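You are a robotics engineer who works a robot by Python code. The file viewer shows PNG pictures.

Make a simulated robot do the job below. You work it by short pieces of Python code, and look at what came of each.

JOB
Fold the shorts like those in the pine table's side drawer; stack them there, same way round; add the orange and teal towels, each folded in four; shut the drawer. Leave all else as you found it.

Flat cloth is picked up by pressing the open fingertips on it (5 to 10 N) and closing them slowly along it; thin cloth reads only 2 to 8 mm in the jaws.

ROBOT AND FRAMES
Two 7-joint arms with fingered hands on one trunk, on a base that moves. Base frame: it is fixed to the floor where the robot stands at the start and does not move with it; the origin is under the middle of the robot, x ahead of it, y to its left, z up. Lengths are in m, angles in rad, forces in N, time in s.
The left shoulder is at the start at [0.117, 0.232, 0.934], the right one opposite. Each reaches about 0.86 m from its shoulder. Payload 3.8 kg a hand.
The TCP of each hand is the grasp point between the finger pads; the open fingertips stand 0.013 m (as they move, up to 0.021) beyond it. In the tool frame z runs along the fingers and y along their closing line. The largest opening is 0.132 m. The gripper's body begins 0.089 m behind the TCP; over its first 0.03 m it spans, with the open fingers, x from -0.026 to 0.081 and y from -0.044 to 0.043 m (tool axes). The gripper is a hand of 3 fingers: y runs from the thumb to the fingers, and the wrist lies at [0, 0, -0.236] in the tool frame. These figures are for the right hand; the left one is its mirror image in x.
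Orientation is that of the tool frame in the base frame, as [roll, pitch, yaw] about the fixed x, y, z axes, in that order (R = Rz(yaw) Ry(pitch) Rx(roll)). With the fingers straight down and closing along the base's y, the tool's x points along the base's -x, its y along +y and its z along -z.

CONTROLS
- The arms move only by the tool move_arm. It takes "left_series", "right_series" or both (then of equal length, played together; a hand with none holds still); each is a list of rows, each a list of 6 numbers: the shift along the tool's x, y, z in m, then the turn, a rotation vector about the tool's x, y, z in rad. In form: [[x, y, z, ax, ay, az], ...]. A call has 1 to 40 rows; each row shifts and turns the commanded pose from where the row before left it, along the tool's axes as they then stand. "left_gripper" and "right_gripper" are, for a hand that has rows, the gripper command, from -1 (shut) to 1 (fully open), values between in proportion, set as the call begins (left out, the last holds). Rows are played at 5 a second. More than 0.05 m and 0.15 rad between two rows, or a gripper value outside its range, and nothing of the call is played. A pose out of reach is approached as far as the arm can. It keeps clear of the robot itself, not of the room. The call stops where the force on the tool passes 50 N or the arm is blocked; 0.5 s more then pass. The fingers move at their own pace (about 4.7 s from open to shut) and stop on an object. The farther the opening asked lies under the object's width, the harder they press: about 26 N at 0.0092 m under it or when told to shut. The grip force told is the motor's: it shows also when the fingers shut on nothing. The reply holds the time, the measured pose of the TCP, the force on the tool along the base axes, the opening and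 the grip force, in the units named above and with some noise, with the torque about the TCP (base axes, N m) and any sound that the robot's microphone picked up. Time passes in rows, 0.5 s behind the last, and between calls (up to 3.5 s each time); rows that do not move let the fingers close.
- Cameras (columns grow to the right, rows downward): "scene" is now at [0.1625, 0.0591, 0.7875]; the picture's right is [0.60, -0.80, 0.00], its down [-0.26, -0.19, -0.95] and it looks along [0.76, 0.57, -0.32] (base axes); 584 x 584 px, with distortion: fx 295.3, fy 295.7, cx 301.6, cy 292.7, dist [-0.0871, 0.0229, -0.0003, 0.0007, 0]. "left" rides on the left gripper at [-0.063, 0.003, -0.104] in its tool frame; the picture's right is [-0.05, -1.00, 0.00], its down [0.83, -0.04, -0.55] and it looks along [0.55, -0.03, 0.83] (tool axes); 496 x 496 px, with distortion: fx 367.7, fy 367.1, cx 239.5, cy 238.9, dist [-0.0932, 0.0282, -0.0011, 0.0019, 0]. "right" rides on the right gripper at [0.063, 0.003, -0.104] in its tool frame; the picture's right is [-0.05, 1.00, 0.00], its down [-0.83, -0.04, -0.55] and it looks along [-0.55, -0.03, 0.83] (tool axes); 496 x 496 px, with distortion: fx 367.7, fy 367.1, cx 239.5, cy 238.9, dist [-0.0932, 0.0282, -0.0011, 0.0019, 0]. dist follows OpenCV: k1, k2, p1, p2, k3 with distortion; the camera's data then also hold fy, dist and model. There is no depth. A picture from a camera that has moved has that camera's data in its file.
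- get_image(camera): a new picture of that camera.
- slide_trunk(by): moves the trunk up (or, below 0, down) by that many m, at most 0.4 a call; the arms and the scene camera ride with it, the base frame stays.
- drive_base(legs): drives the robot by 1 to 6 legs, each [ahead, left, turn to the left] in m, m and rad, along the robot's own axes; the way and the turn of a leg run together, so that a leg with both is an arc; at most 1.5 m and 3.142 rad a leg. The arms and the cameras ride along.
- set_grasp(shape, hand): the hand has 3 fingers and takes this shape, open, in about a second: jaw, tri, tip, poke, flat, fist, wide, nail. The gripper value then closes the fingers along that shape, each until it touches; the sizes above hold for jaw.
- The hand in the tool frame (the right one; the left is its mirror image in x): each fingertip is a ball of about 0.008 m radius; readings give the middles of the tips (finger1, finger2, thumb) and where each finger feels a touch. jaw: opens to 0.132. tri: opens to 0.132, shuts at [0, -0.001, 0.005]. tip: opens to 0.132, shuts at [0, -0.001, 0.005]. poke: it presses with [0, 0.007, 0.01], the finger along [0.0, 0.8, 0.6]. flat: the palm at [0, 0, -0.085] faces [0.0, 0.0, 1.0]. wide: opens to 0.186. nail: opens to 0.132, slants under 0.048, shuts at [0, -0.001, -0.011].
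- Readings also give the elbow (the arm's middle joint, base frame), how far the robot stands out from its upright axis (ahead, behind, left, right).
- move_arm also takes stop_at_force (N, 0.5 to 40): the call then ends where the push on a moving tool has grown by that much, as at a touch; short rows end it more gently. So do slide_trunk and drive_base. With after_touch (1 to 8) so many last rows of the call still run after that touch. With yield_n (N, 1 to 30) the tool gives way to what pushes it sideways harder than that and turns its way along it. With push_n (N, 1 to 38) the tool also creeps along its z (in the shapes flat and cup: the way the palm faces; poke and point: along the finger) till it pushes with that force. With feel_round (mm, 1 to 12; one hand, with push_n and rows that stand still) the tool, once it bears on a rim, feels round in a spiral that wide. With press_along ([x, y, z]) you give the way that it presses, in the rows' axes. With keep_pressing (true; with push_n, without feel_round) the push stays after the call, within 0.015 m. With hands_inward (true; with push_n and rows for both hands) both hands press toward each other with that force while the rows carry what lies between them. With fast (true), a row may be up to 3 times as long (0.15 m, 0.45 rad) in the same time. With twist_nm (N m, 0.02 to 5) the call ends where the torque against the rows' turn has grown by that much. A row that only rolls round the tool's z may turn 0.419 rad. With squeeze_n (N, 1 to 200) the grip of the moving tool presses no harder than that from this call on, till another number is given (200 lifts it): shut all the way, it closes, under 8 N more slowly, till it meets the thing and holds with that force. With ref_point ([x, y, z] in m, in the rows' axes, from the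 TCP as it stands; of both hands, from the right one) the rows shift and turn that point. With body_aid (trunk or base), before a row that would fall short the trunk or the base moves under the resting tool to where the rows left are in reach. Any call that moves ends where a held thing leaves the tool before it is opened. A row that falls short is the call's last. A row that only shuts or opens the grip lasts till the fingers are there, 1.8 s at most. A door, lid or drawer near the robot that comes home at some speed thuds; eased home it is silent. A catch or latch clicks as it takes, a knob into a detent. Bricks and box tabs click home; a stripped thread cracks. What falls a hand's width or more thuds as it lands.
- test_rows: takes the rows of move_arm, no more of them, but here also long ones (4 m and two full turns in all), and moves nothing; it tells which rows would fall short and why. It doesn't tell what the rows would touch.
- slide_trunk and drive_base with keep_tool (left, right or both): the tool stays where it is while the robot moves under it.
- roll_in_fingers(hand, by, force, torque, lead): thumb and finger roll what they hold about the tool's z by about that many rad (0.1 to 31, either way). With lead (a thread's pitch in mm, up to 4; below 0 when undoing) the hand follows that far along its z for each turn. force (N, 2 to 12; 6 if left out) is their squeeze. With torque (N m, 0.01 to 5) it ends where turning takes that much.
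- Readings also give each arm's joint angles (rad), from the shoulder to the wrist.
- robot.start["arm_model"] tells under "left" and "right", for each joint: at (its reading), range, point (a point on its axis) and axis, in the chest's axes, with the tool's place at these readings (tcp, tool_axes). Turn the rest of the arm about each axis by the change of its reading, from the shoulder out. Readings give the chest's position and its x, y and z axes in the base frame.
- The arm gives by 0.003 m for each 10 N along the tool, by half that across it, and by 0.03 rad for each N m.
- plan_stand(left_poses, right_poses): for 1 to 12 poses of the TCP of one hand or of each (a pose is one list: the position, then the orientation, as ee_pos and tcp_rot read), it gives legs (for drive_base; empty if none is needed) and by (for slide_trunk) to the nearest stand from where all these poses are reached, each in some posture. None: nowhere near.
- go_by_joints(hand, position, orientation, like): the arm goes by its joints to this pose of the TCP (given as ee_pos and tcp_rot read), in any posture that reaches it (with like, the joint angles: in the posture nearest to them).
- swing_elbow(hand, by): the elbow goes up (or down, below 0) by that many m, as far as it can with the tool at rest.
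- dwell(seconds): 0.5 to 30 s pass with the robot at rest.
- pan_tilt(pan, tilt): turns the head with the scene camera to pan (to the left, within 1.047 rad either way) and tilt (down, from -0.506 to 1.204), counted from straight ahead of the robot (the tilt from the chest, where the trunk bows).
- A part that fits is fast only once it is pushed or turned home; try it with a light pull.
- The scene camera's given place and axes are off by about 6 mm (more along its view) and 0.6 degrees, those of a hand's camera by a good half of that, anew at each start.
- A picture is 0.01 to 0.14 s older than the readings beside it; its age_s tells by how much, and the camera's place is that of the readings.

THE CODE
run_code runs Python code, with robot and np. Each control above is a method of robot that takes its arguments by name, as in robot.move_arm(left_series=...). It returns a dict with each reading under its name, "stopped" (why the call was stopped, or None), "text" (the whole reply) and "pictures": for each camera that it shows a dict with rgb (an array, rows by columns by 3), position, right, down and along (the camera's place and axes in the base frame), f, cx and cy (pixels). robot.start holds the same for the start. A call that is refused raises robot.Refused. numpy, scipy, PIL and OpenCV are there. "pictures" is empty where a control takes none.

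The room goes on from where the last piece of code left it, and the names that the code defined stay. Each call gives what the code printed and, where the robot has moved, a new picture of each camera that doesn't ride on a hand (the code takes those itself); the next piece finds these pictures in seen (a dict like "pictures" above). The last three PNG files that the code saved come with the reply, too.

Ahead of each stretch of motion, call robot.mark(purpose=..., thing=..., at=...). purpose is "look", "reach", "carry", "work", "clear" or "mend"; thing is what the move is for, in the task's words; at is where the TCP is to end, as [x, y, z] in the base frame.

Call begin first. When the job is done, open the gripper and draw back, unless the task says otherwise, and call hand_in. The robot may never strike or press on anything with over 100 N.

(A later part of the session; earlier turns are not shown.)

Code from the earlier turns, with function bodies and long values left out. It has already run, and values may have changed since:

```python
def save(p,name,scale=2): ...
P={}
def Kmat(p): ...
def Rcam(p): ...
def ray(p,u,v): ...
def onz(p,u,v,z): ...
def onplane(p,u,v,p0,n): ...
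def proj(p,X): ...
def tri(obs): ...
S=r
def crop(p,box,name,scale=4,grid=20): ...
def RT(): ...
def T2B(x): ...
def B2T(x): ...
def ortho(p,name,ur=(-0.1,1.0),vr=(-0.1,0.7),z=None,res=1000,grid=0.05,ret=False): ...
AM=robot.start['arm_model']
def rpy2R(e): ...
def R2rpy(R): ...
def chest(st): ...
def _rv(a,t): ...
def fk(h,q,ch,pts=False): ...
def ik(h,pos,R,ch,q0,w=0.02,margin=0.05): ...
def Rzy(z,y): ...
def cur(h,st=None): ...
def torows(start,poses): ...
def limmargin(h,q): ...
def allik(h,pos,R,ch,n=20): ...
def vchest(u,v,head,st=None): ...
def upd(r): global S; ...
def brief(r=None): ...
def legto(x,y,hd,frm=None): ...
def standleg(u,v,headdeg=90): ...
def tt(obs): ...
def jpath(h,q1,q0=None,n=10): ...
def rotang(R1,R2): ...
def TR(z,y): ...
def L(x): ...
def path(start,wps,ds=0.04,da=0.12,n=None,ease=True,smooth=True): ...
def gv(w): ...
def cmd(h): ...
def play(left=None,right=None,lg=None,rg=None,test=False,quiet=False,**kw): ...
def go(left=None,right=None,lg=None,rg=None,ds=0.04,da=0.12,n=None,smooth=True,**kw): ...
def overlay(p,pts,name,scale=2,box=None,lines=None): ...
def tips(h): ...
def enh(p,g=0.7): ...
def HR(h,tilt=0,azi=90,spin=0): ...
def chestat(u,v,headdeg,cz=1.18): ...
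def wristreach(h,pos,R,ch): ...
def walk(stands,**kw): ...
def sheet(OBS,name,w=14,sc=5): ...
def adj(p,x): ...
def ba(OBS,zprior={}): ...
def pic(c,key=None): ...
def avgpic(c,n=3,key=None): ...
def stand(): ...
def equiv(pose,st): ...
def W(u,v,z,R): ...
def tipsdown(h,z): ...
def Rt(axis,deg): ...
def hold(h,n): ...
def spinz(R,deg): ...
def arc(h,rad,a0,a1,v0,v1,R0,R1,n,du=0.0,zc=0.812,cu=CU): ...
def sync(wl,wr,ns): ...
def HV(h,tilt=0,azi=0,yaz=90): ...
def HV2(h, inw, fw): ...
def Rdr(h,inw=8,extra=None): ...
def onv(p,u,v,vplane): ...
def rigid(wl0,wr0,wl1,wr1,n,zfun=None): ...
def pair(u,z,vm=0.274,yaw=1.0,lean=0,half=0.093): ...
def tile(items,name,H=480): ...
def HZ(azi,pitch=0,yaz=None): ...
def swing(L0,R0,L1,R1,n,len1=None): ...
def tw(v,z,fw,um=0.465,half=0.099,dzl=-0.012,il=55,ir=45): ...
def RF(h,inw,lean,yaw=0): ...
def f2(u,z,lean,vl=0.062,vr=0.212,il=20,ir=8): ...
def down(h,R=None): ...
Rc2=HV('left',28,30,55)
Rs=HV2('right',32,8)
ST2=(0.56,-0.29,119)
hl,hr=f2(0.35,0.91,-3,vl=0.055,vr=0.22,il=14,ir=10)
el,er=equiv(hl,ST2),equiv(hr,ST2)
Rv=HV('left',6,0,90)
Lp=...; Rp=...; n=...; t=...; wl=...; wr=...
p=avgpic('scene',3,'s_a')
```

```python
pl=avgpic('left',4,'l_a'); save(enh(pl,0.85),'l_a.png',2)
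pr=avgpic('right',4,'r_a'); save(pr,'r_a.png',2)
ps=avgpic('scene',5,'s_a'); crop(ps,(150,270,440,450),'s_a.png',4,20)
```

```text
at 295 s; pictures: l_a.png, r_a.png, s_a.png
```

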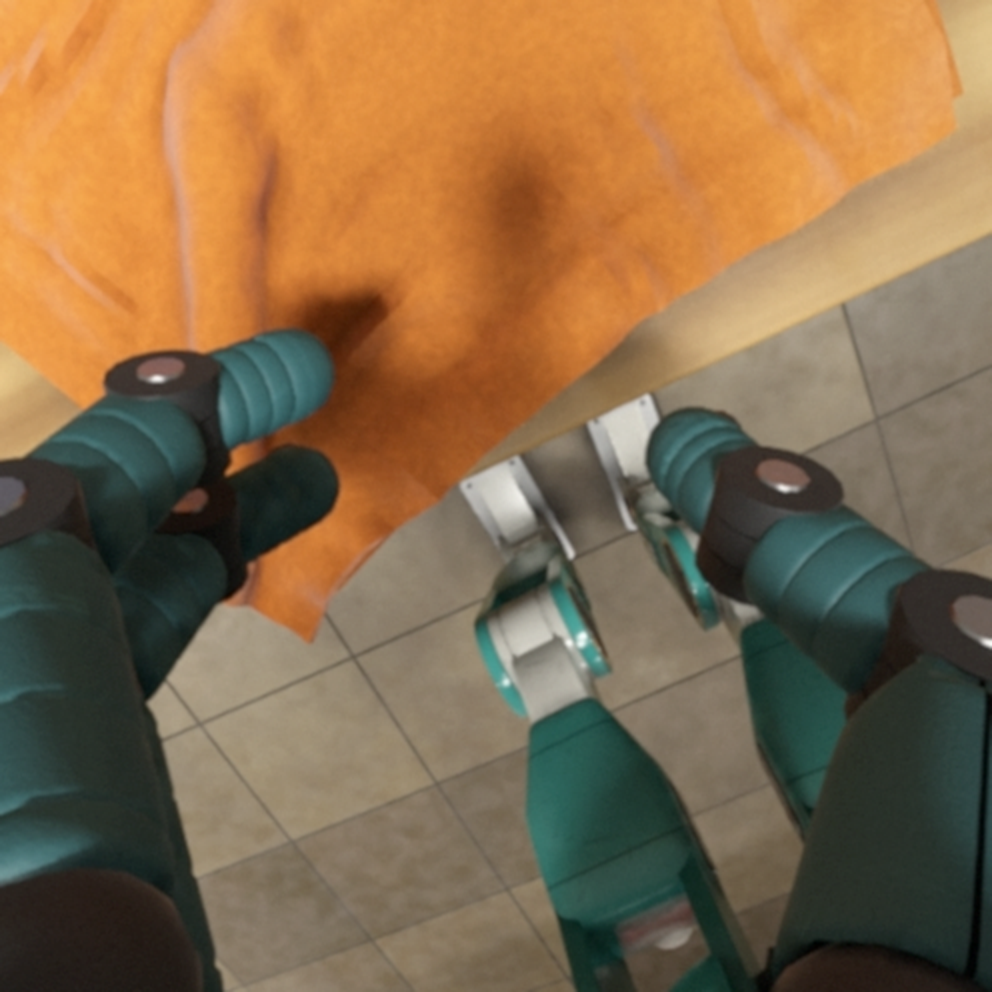

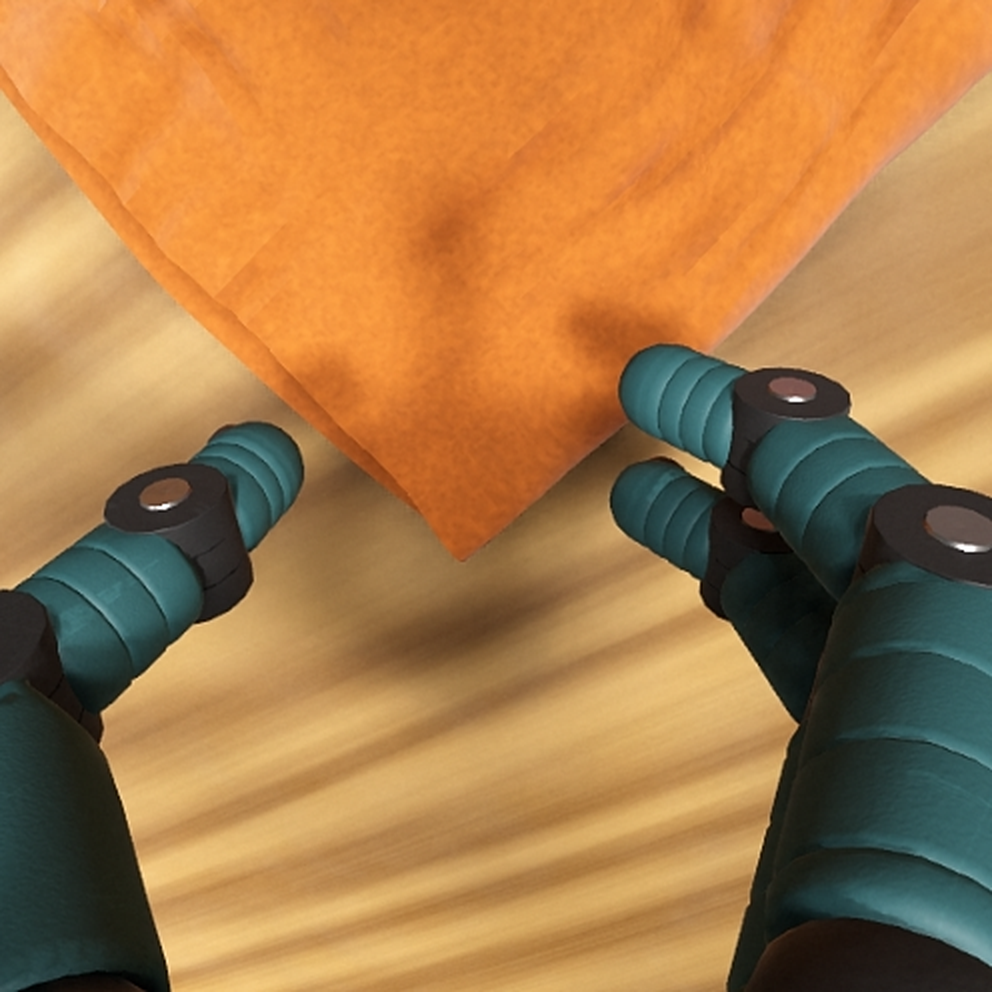

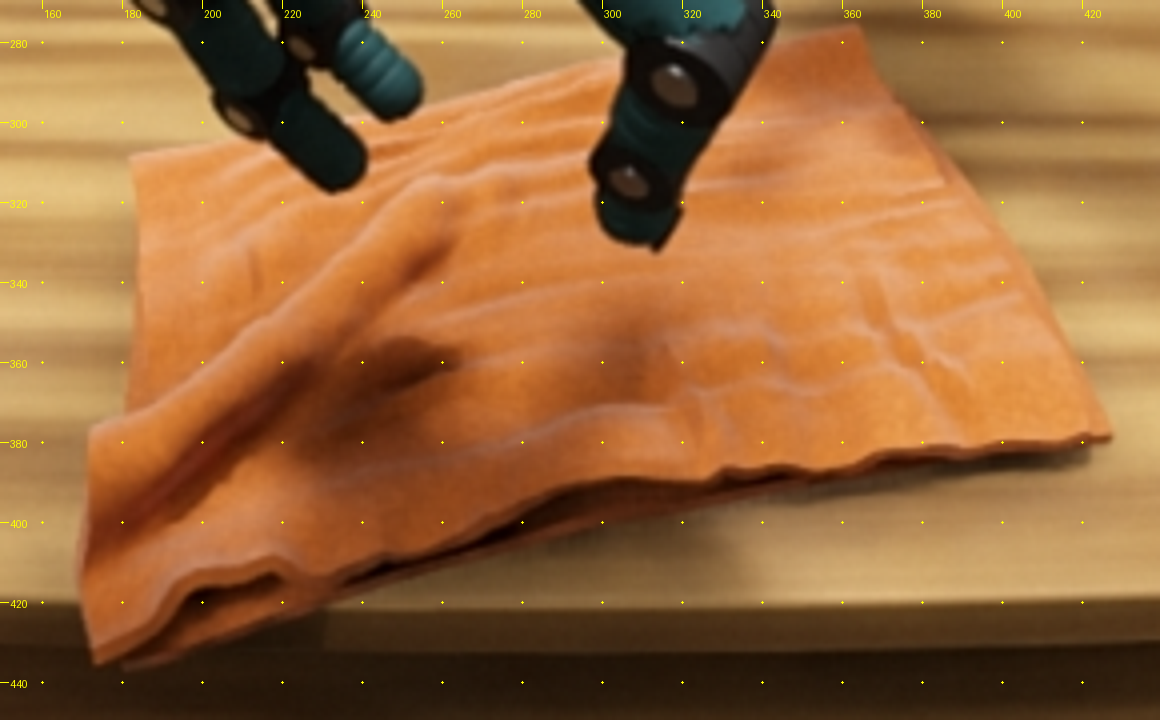

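```python
print('NL',tt([(ps,173,435),(pl,313/2,642/2)]))
print('NR',tt([(ps,427,379),(pl,962/2,95/2)]))
print('FR',tt([(ps,364,277),(pr,463/2,560/2)]))
print('FL',B2T(onz(ps,182,309,0.815)))
robot.mark(purpose='reach',thing='orange towel: left side for the second fold',at=list(hr[0]))
walk([ST2])
pl=avgpic('left',4,'l_b'); save(enh(pl,0.85),'l_a.png',2)
pr=avgpic('right',4,'r_b'); save(pr,'r_a.png',2)
ps=avgpic('scene',5,'s_b'); save(ps,'s_a.png',2)
```

```text
NL (array([ 0.3599, -0.0361,  0.8136]), [0.0018, 0.0018])
NR (array([0.6091, 0.0295, 0.8065]), [0.0011, 0.0011])
FR (array([0.5743, 0.2294, 0.8122]), [0.0007, 0.0007])
FL [0.3083 0.1467 0.815 ]
t 297.1 stopped: None
  left T [0.3493 0.0563 0.9076] F [-0.2572 -0.1177 -0.2   ] w 0.0547 gf 0.0 q [1.084, 0.55, -0.874, 1.991, 1.021, -1.738, 2.468]
  right T [0.3511 0.221  0.9096] F [-0.2332 -0.3401  0.2   ] w 0.055 gf 0.1 q [1.471, 0.375, -1.004, 0.843, 1.4, -1.726, -0.339]
  base T [ 0.5583 -0.29  ] head 118.3 chest z 1.1824
   stops so far 1
at 297 s; pictures: scene, l_a.png, r_a.png, s_a.png
```

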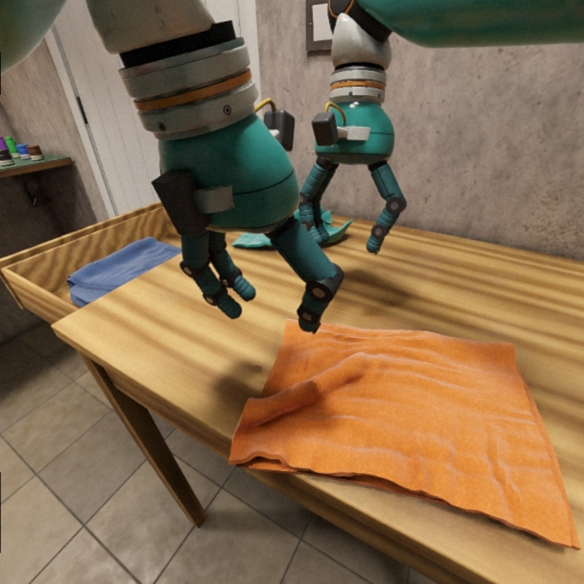

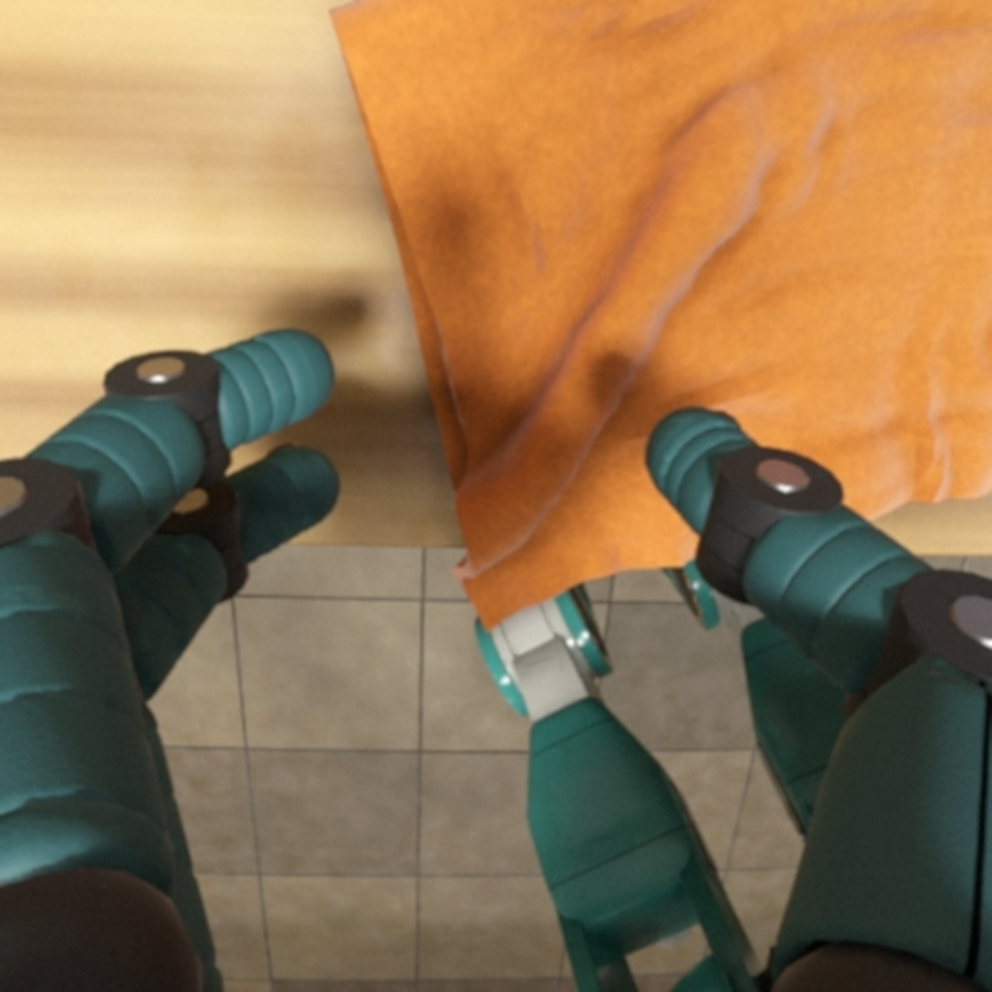

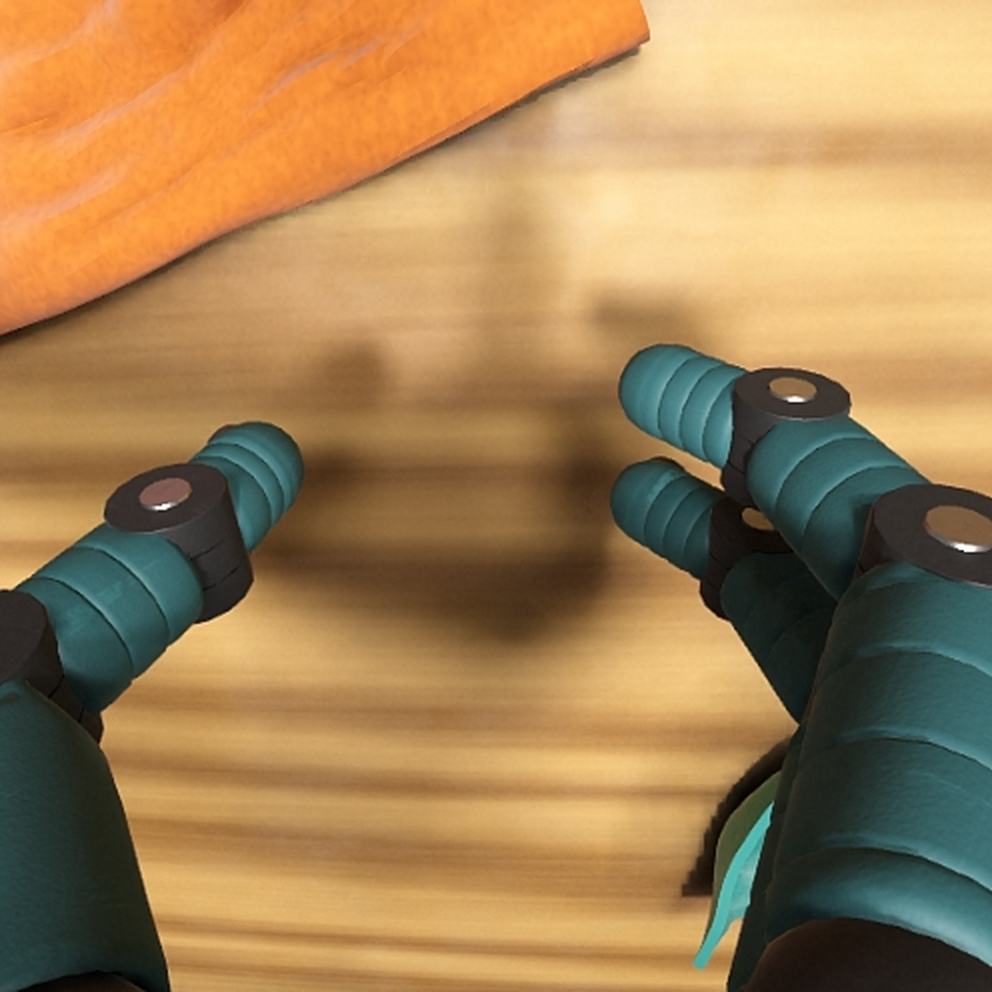

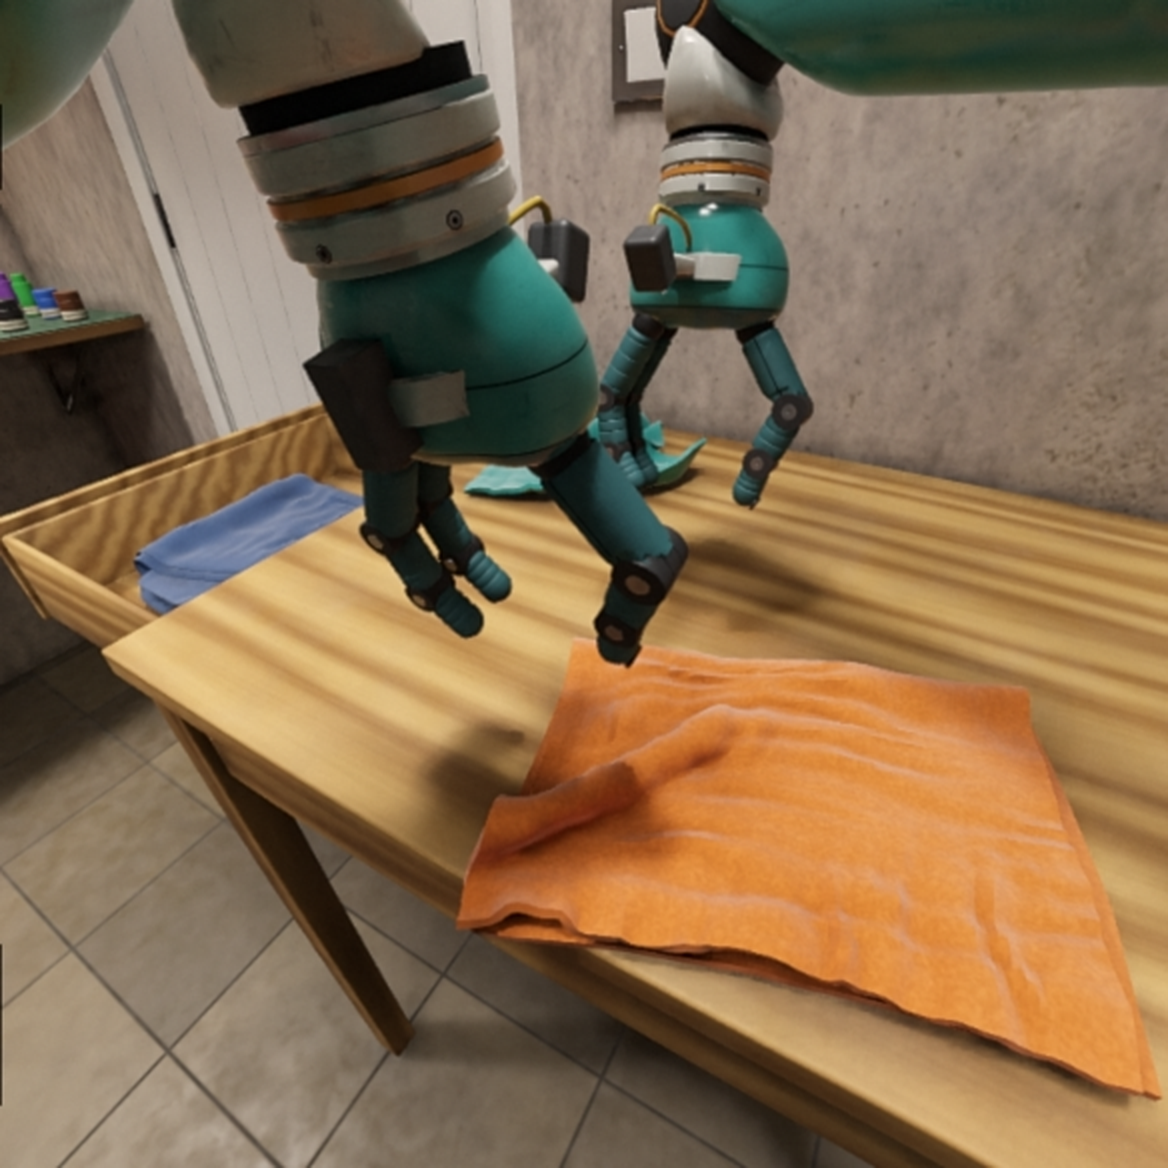

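```python
print('FL',tt([(pl,333/2,12/2),(pr,648/2,38/2)]),tt([(ps,573/2,643/2),(pr,648/2,30/2)]))
print('NL',tt([(pl,489/2,628/2),(ps,457/2,924/2)]))
print([ (px,B2T(onz(pl,px[0]/2,px[1]/2,0.803))) for px in [(358,100),(388,205),(418,330),(448,465)]])
print(np.array(AM['left']['range']))
Rr=RF('right',3,-4,yaw=15)
wr=[W(0.338,0.14,0.87,Rr),W(0.337,0.126,0.828,Rr)]
wl=[W(0.30,-0.015,0.89,RF('left',22,-8,yaw=0))]
Lp=path(cmd('left'),wl,n=5);Rp=path(cmd('right'),wr,n=8)
t=play(Lp,Rp,test=True)
```

```text
FL (array([0.3089, 0.1471, 0.8028]), [0.0026, 0.0026]) (array([0.3074, 0.1464, 0.8099]), [0.0001, 0.0001])
NL (array([ 0.3588, -0.034 ,  0.8134]), [0.0014, 0.0014])
[((358, 100), array([0.3181, 0.1251, 0.803 ])), ((388, 205), array([0.3264, 0.0978, 0.803 ])), ((418, 330), array([0.3355, 0.0625, 0.803 ])), ((448, 465), array([0.3454, 0.0202, 0.803 ]))]
[[-1.1519  2.9671]
 [-0.4014  2.5656]
 [-2.5656  2.5656]
 [ 0.0349  2.5133]
 [-2.8623  2.8623]
 [-2.0071  2.0071]
 [-3.002   3.002 ]]
TEST: every row is in reach
at 297 s; pictures: scene
```

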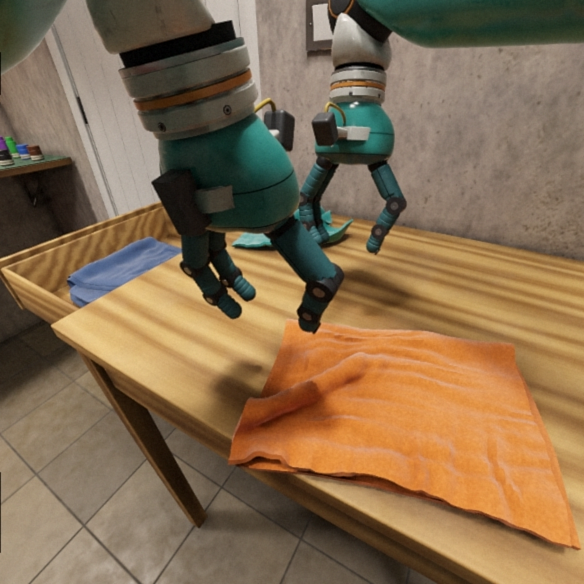

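```python
wr=[W(0.341,0.14,0.87,Rr),W(0.340,0.127,0.828,Rr)]
robot.mark(purpose='reach',thing='orange towel: fold corner',at=list(wr[-1][0]))
Lp=path(cmd('left'),wl,n=5);Rp=path(cmd('right'),wr,n=8)
r=play(Lp,Rp,quiet=True)
r=play(None,hold('right',6),push_n=7,quiet=True)
print(r['stopped'],B2T(cur('right')[0]),np.array(S['right_wrist_force'])@RT(),r.get('right_touch'),B2T(tips('right')))
pr=avgpic('right',3,'r_b'); save(pr,'r_a.png',2)
ps=avgpic('scene',3,'s_b'); crop(ps,(200,230,420,430),'s_a.png',5,0)
```

```text
None [0.3407 0.1268 0.8178] [-0.9505  0.8869  6.6   ] [None, [-0.0156, 0.0357, 0.0134], None] [[0.3099 0.1062 0.8114]
 [0.3047 0.1295 0.8097]
 [0.3759 0.1362 0.816 ]]
at 301 s; pictures: scene, r_a.png, s_a.png
```

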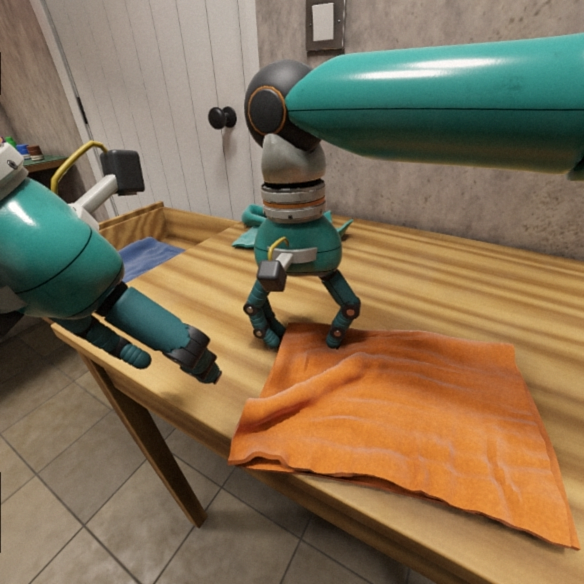

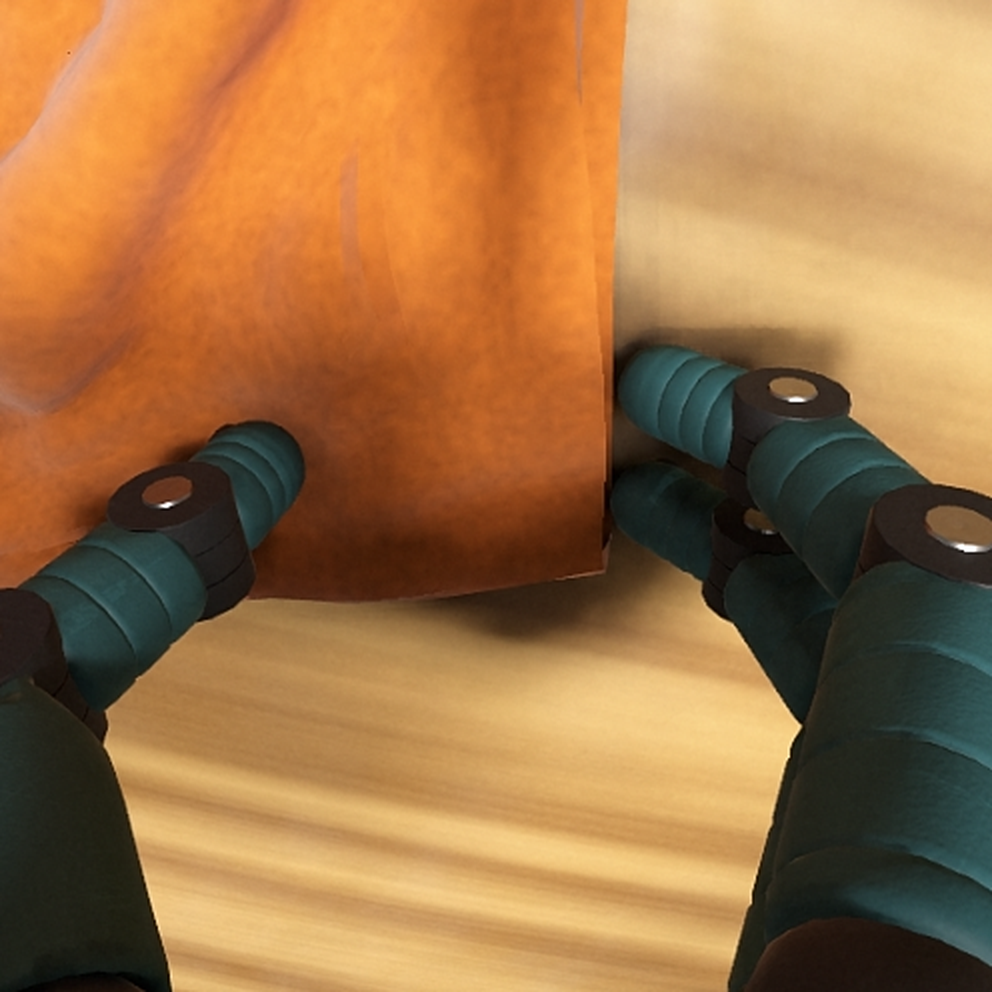

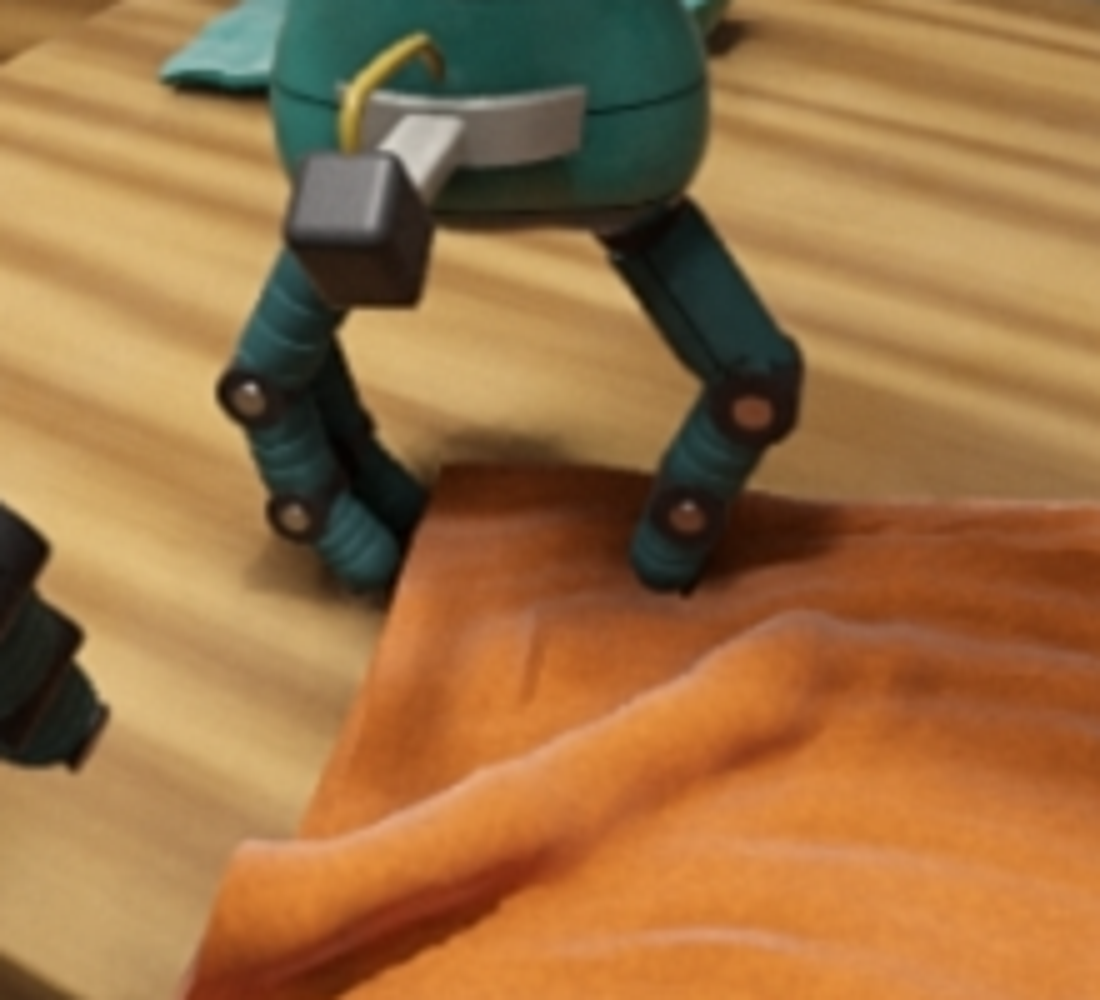

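```python
robot.mark(purpose='work',thing='orange towel: pinch the fold corner',at=list(cur('right')[0]))
r=play(None,hold('right',12),rg=-1,push_n=6,quiet=True)
print(r['stopped'],B2T(cur('right')[0]),np.array(S['right_wrist_force'])@RT(),r.get('right_touch'),S['right_fingertips'],S['right_grip_width'])
pr=avgpic('right',3,'r_b'); save(enh(pr,0.8),'r_a.png',2)
ps=avgpic('scene',3,'s_b'); crop(ps,(200,230,420,430),'s_a.png',5,0)
```

```text
None [0.3417 0.1273 0.8161] [2.1054 0.4973 6.1   ] None [[0.0122, -0.0026, 0.0038], [-0.0115, -0.0019, 0.0031], [-0.0003, -0.0235, 0.0018]] 0.0115
at 307 s; pictures: scene, r_a.png, s_a.png
```

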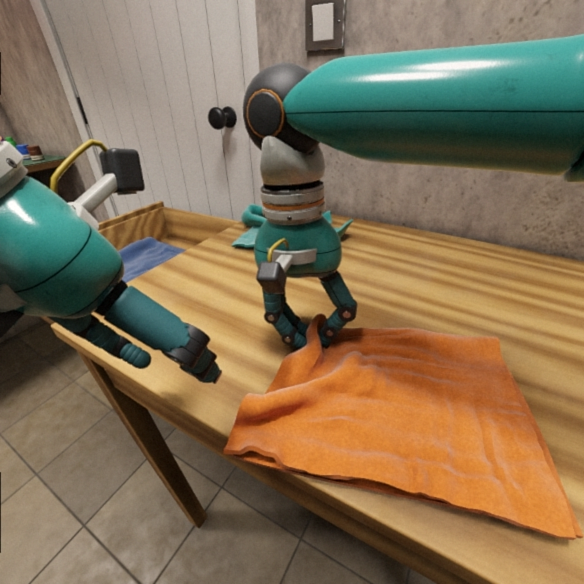

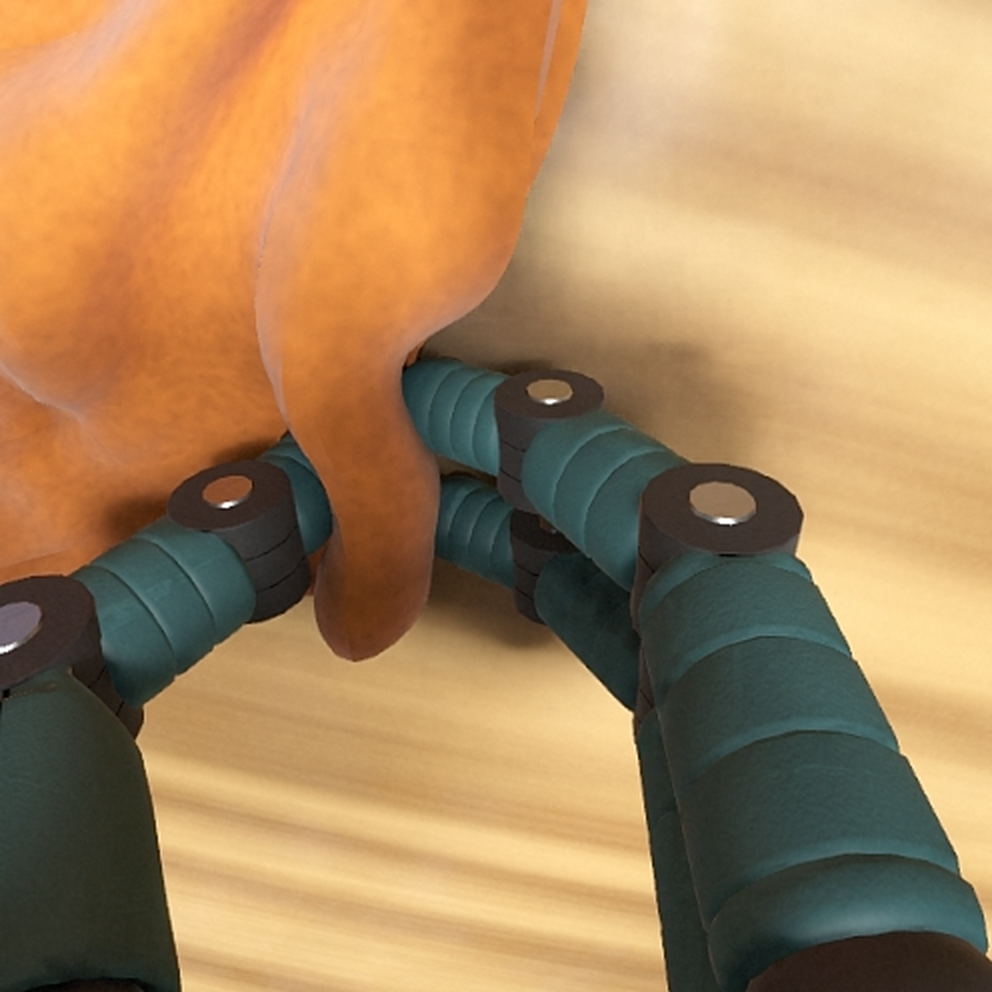

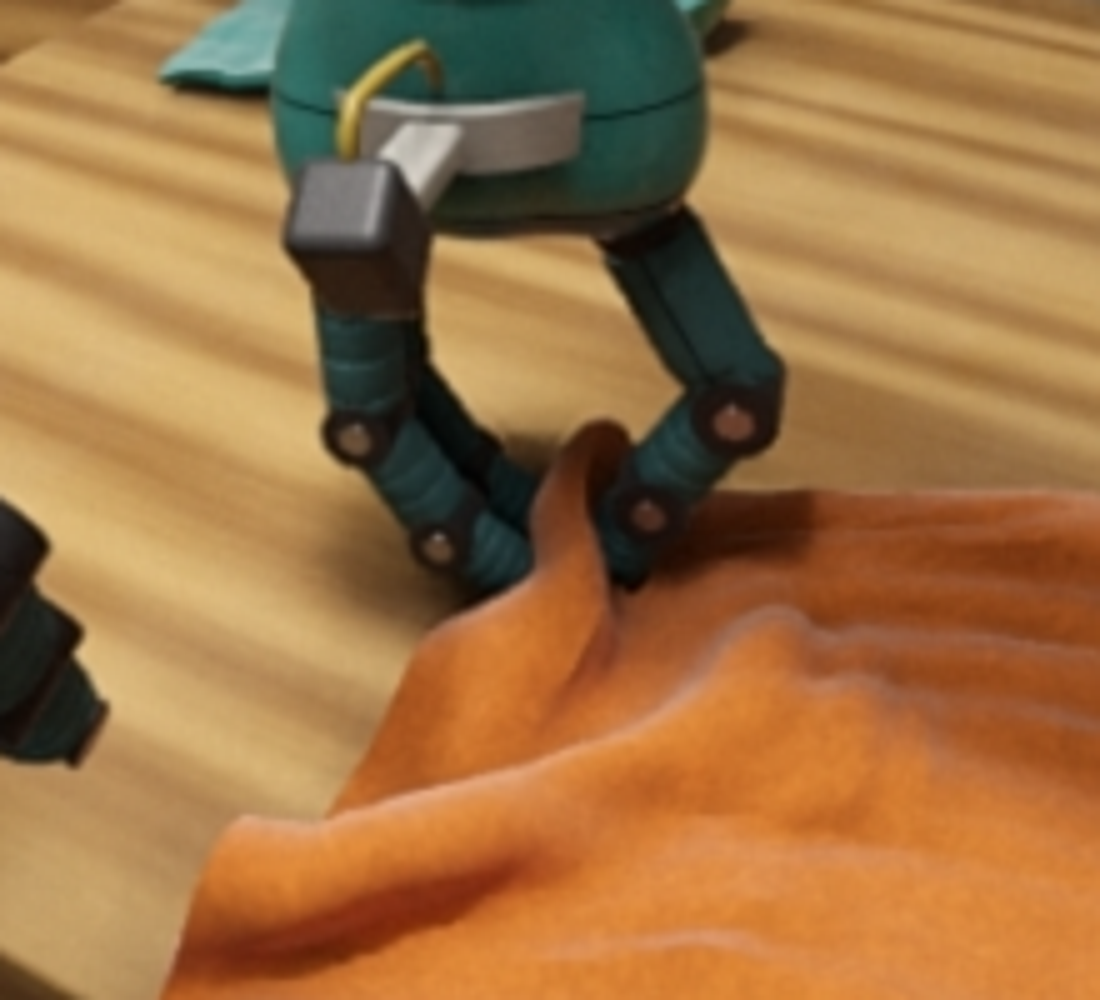

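```python
Rr2=RF('right',16,-4,yaw=5)
wr=[W(0.343,0.135,0.826,Rr),W(0.352,0.208,0.826,Rr2)]
wl=[W(0.345,0.045,0.875,RF('left',14,-4,yaw=4))]
robot.mark(purpose='mend',thing='orange towel: draw it back from the edge',at=list(wr[-1][0]))
Rp=path(cmd('right'),wr,n=9);Lp=hold('left',3)+path(cmd('left'),wl,n=6)
t=play(Lp,Rp,test=True)
if 'every row' in t['text']:
    r=play(Lp,Rp,quiet=True)
    print(r['stopped'],B2T(cur('right')[0]),np.array(S['right_wrist_force'])@RT(),S['right_fingertips'],S['right_grip_width'])
pl=avgpic('left',3,'l_b'); save(enh(pl,0.85),'l_a.png',2)
ps=avgpic('scene',3,'s_b'); save(ps,'s_a.png',2)
ortho(pl,'o3.png',(0.27,0.50),(-0.03,0.22),z=0.804,res=3000,grid=0.025)
```

```text
TEST: every row is in reach
None [0.3509 0.2069 0.8233] [ 0.1177 -0.2572  0.5   ] [[0.0119, -0.0014, 0.0041], [-0.0116, -0.0008, 0.0027], [-0.0002, -0.0233, 0.0029]] 0.0112
at 309 s; pictures: scene, l_a.png, s_a.png, o3.png
```

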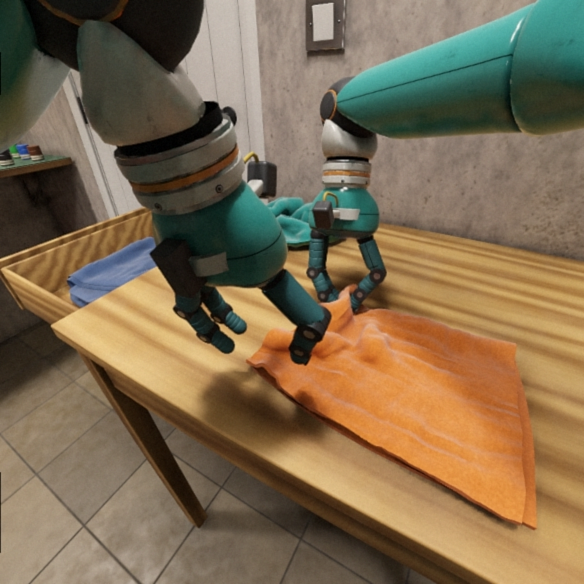

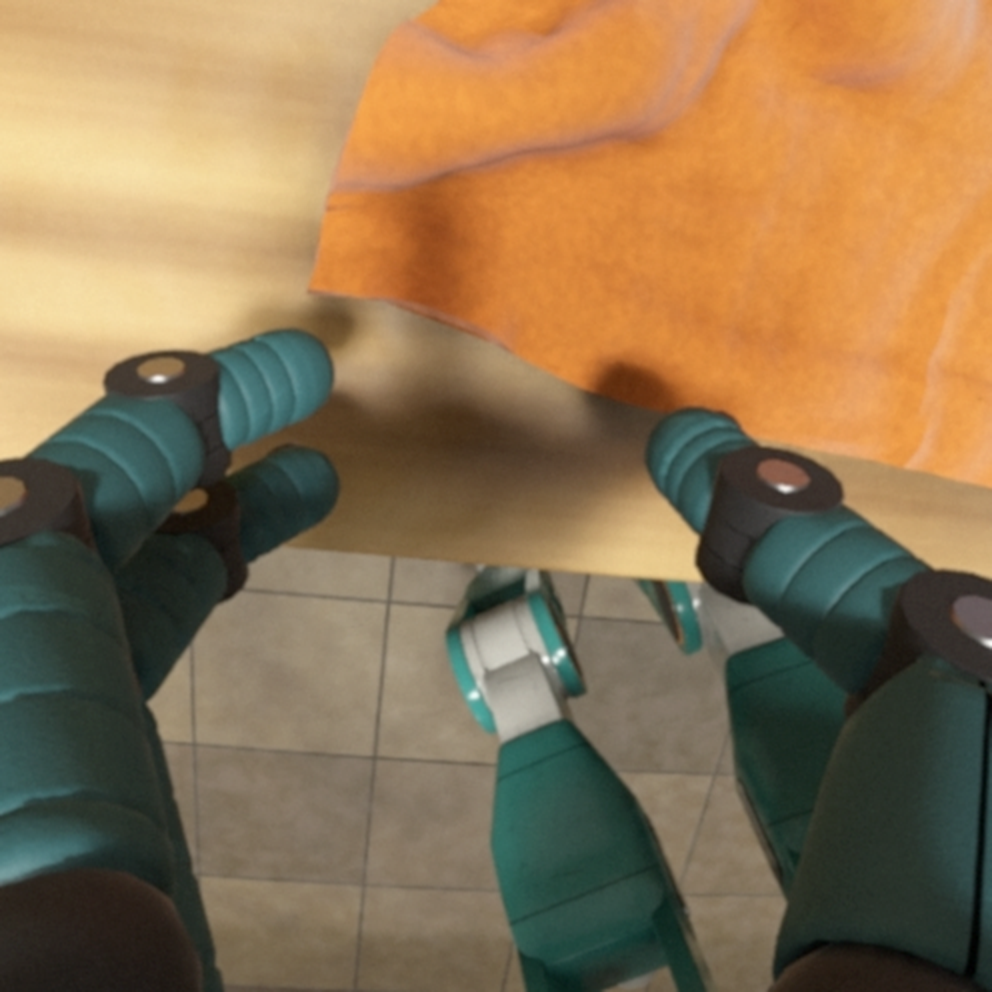

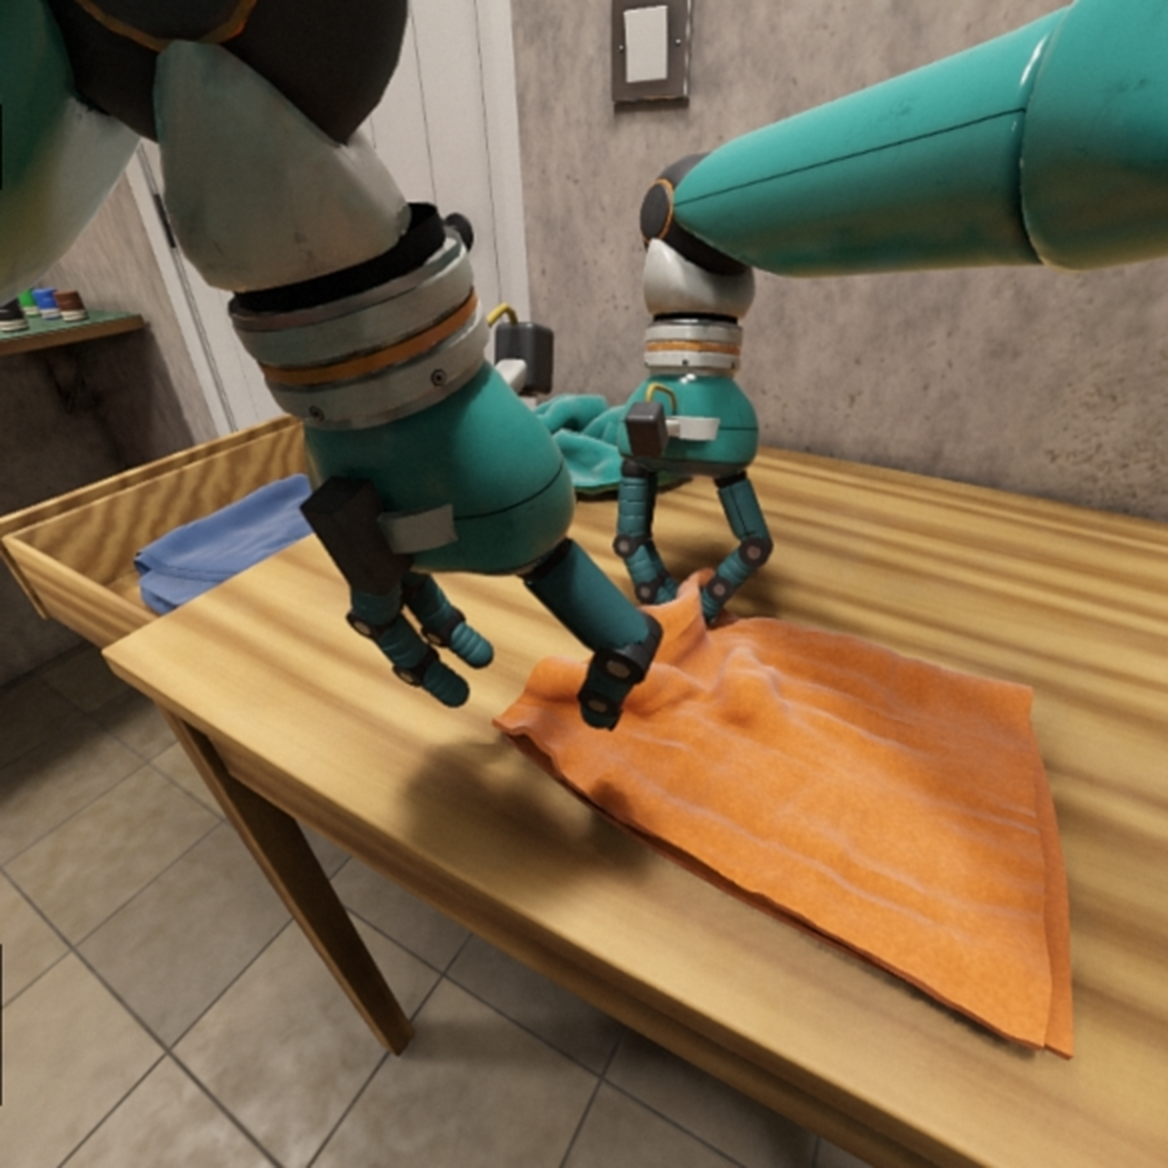

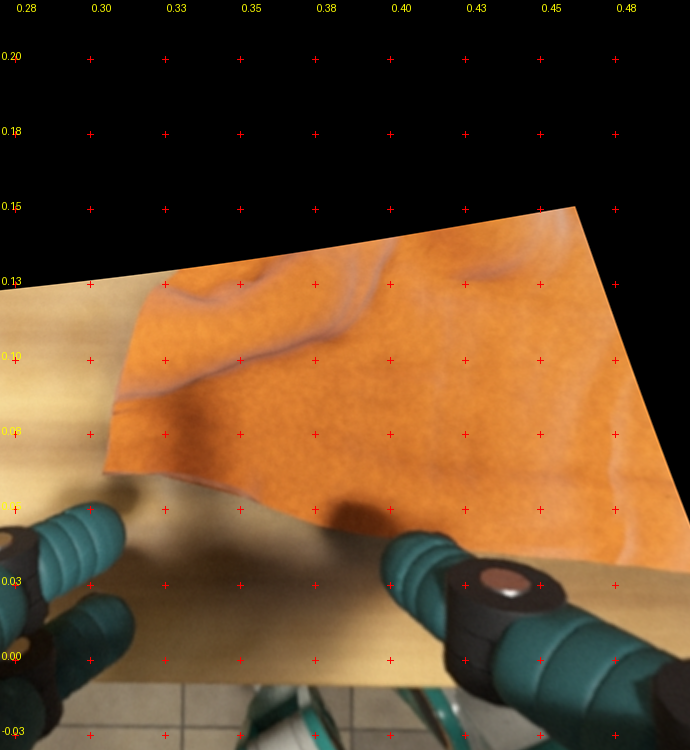

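```python
print('NL',tt([(pl,308/2,291/2),(ps,493/2,722/2)]))
print('NRb',B2T(onz(ps,1073/2,1056/2,0.801)),'NRt',B2T(onz(ps,1044/2,1047/2,0.809)),'FR',B2T(onz(ps,1033/2,690/2,0.814)))
crop(enh(ps,0.8),(225,310,325,410),'c1.png',9,10)
for il,ir,ln in[(8,25,10),(8,22,18),(12,22,10),(6,28,18),(10,18,22)]:
    Rl=RF('left',il,-3,yaw=-8);Rr3=RF('right',ir,ln,yaw=0)
    print(il,ir,ln,end=' ')
    play([W(0.336,0.07,0.86,Rl),W(0.334,0.080,0.815,Rl)],[W(0.356,0.209,0.83,Rr3)]*2,test=True)
```

```text
NL (array([0.3055, 0.0632, 0.8144]), [0.0004, 0.0004])
NRb [0.5869 0.0336 0.801 ] NRt [0.574  0.0277 0.809 ] FR [0.5792 0.2298 0.814 ]
8 25 10 TEST: every row is in reach
8 22 18 TEST: every row is in reach
12 22 10 TEST: every row is in reach
6 28 18 TEST: every row is in reach
10 18 22 TEST: every row is in reach
at 309 s; pictures: scene, c1.png
```

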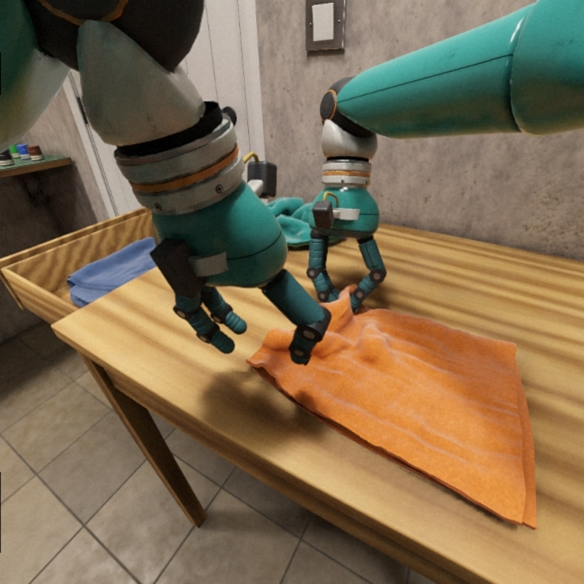

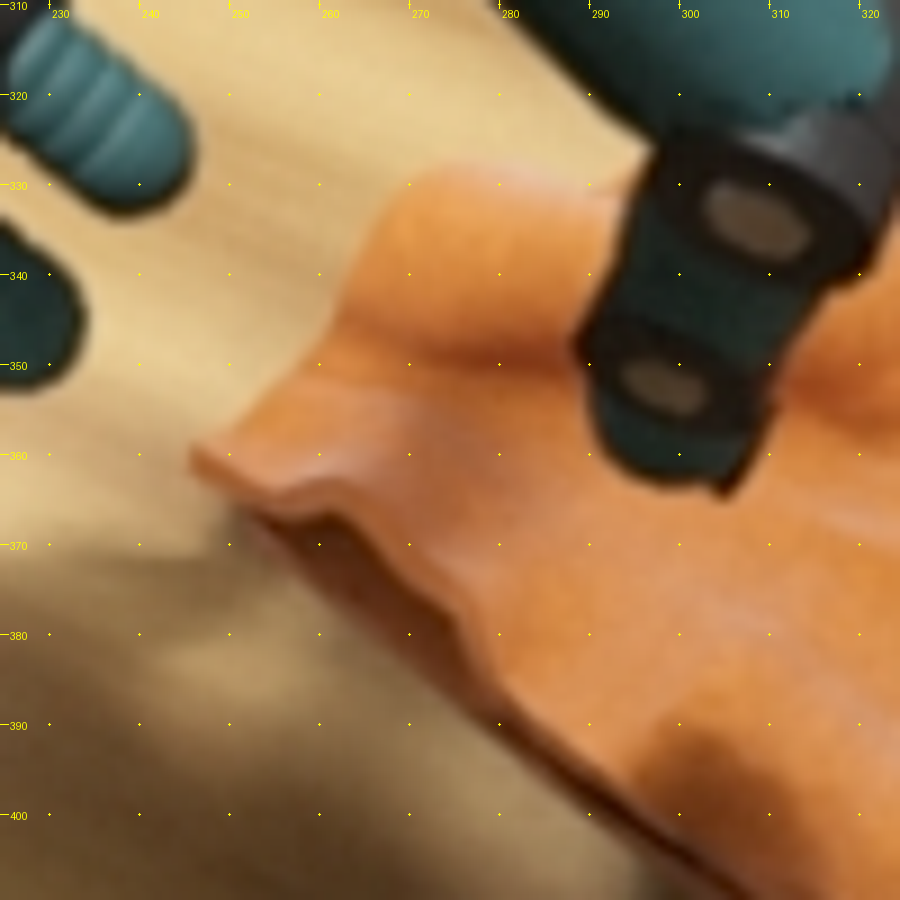

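```python
Rl=RF('left',7,-3,yaw=-8);Rr3=RF('right',23,14,yaw=0)
robot.mark(purpose='reach',thing='orange towel: near left corner',at=list(T2B([0.331,0.082,0.815])))
Lp=path(cmd('left'),[W(0.332,0.078,0.85,Rl),W(0.331,0.082,0.826,Rl)],n=7);Rp=path(cmd('right'),[W(0.352,0.209,0.83,Rr3)],n=5)
t=play(Lp,Rp,test=True)
if 'every row' in t['text']:
    r=play(Lp,Rp,quiet=True)
    r=play(hold('left',6),None,push_n=7,quiet=True)
    print(r['stopped'],B2T(cur('left')[0]),np.array(S['left_wrist_force'])@RT(),r.get('left_touch'),B2T(tips('left')))
pl=avgpic('left',3,'l_b'); save(enh(pl,0.85),'l_a.png',2)
ps=avgpic('scene',3,'s_b'); crop(enh(ps,0.8),(200,250,420,430),'s_a.png',5,0)
```

```text
TEST: every row is in reach
None [0.332  0.0837 0.8148] [-0.6383 -2.0031  7.6   ] [None, [0.0159, 0.0352, 0.0136], None] [[0.2998 0.1006 0.8095]
 [0.2963 0.0766 0.8072]
 [0.3679 0.0789 0.8124]]
at 313 s; pictures: scene, l_a.png, s_a.png
```

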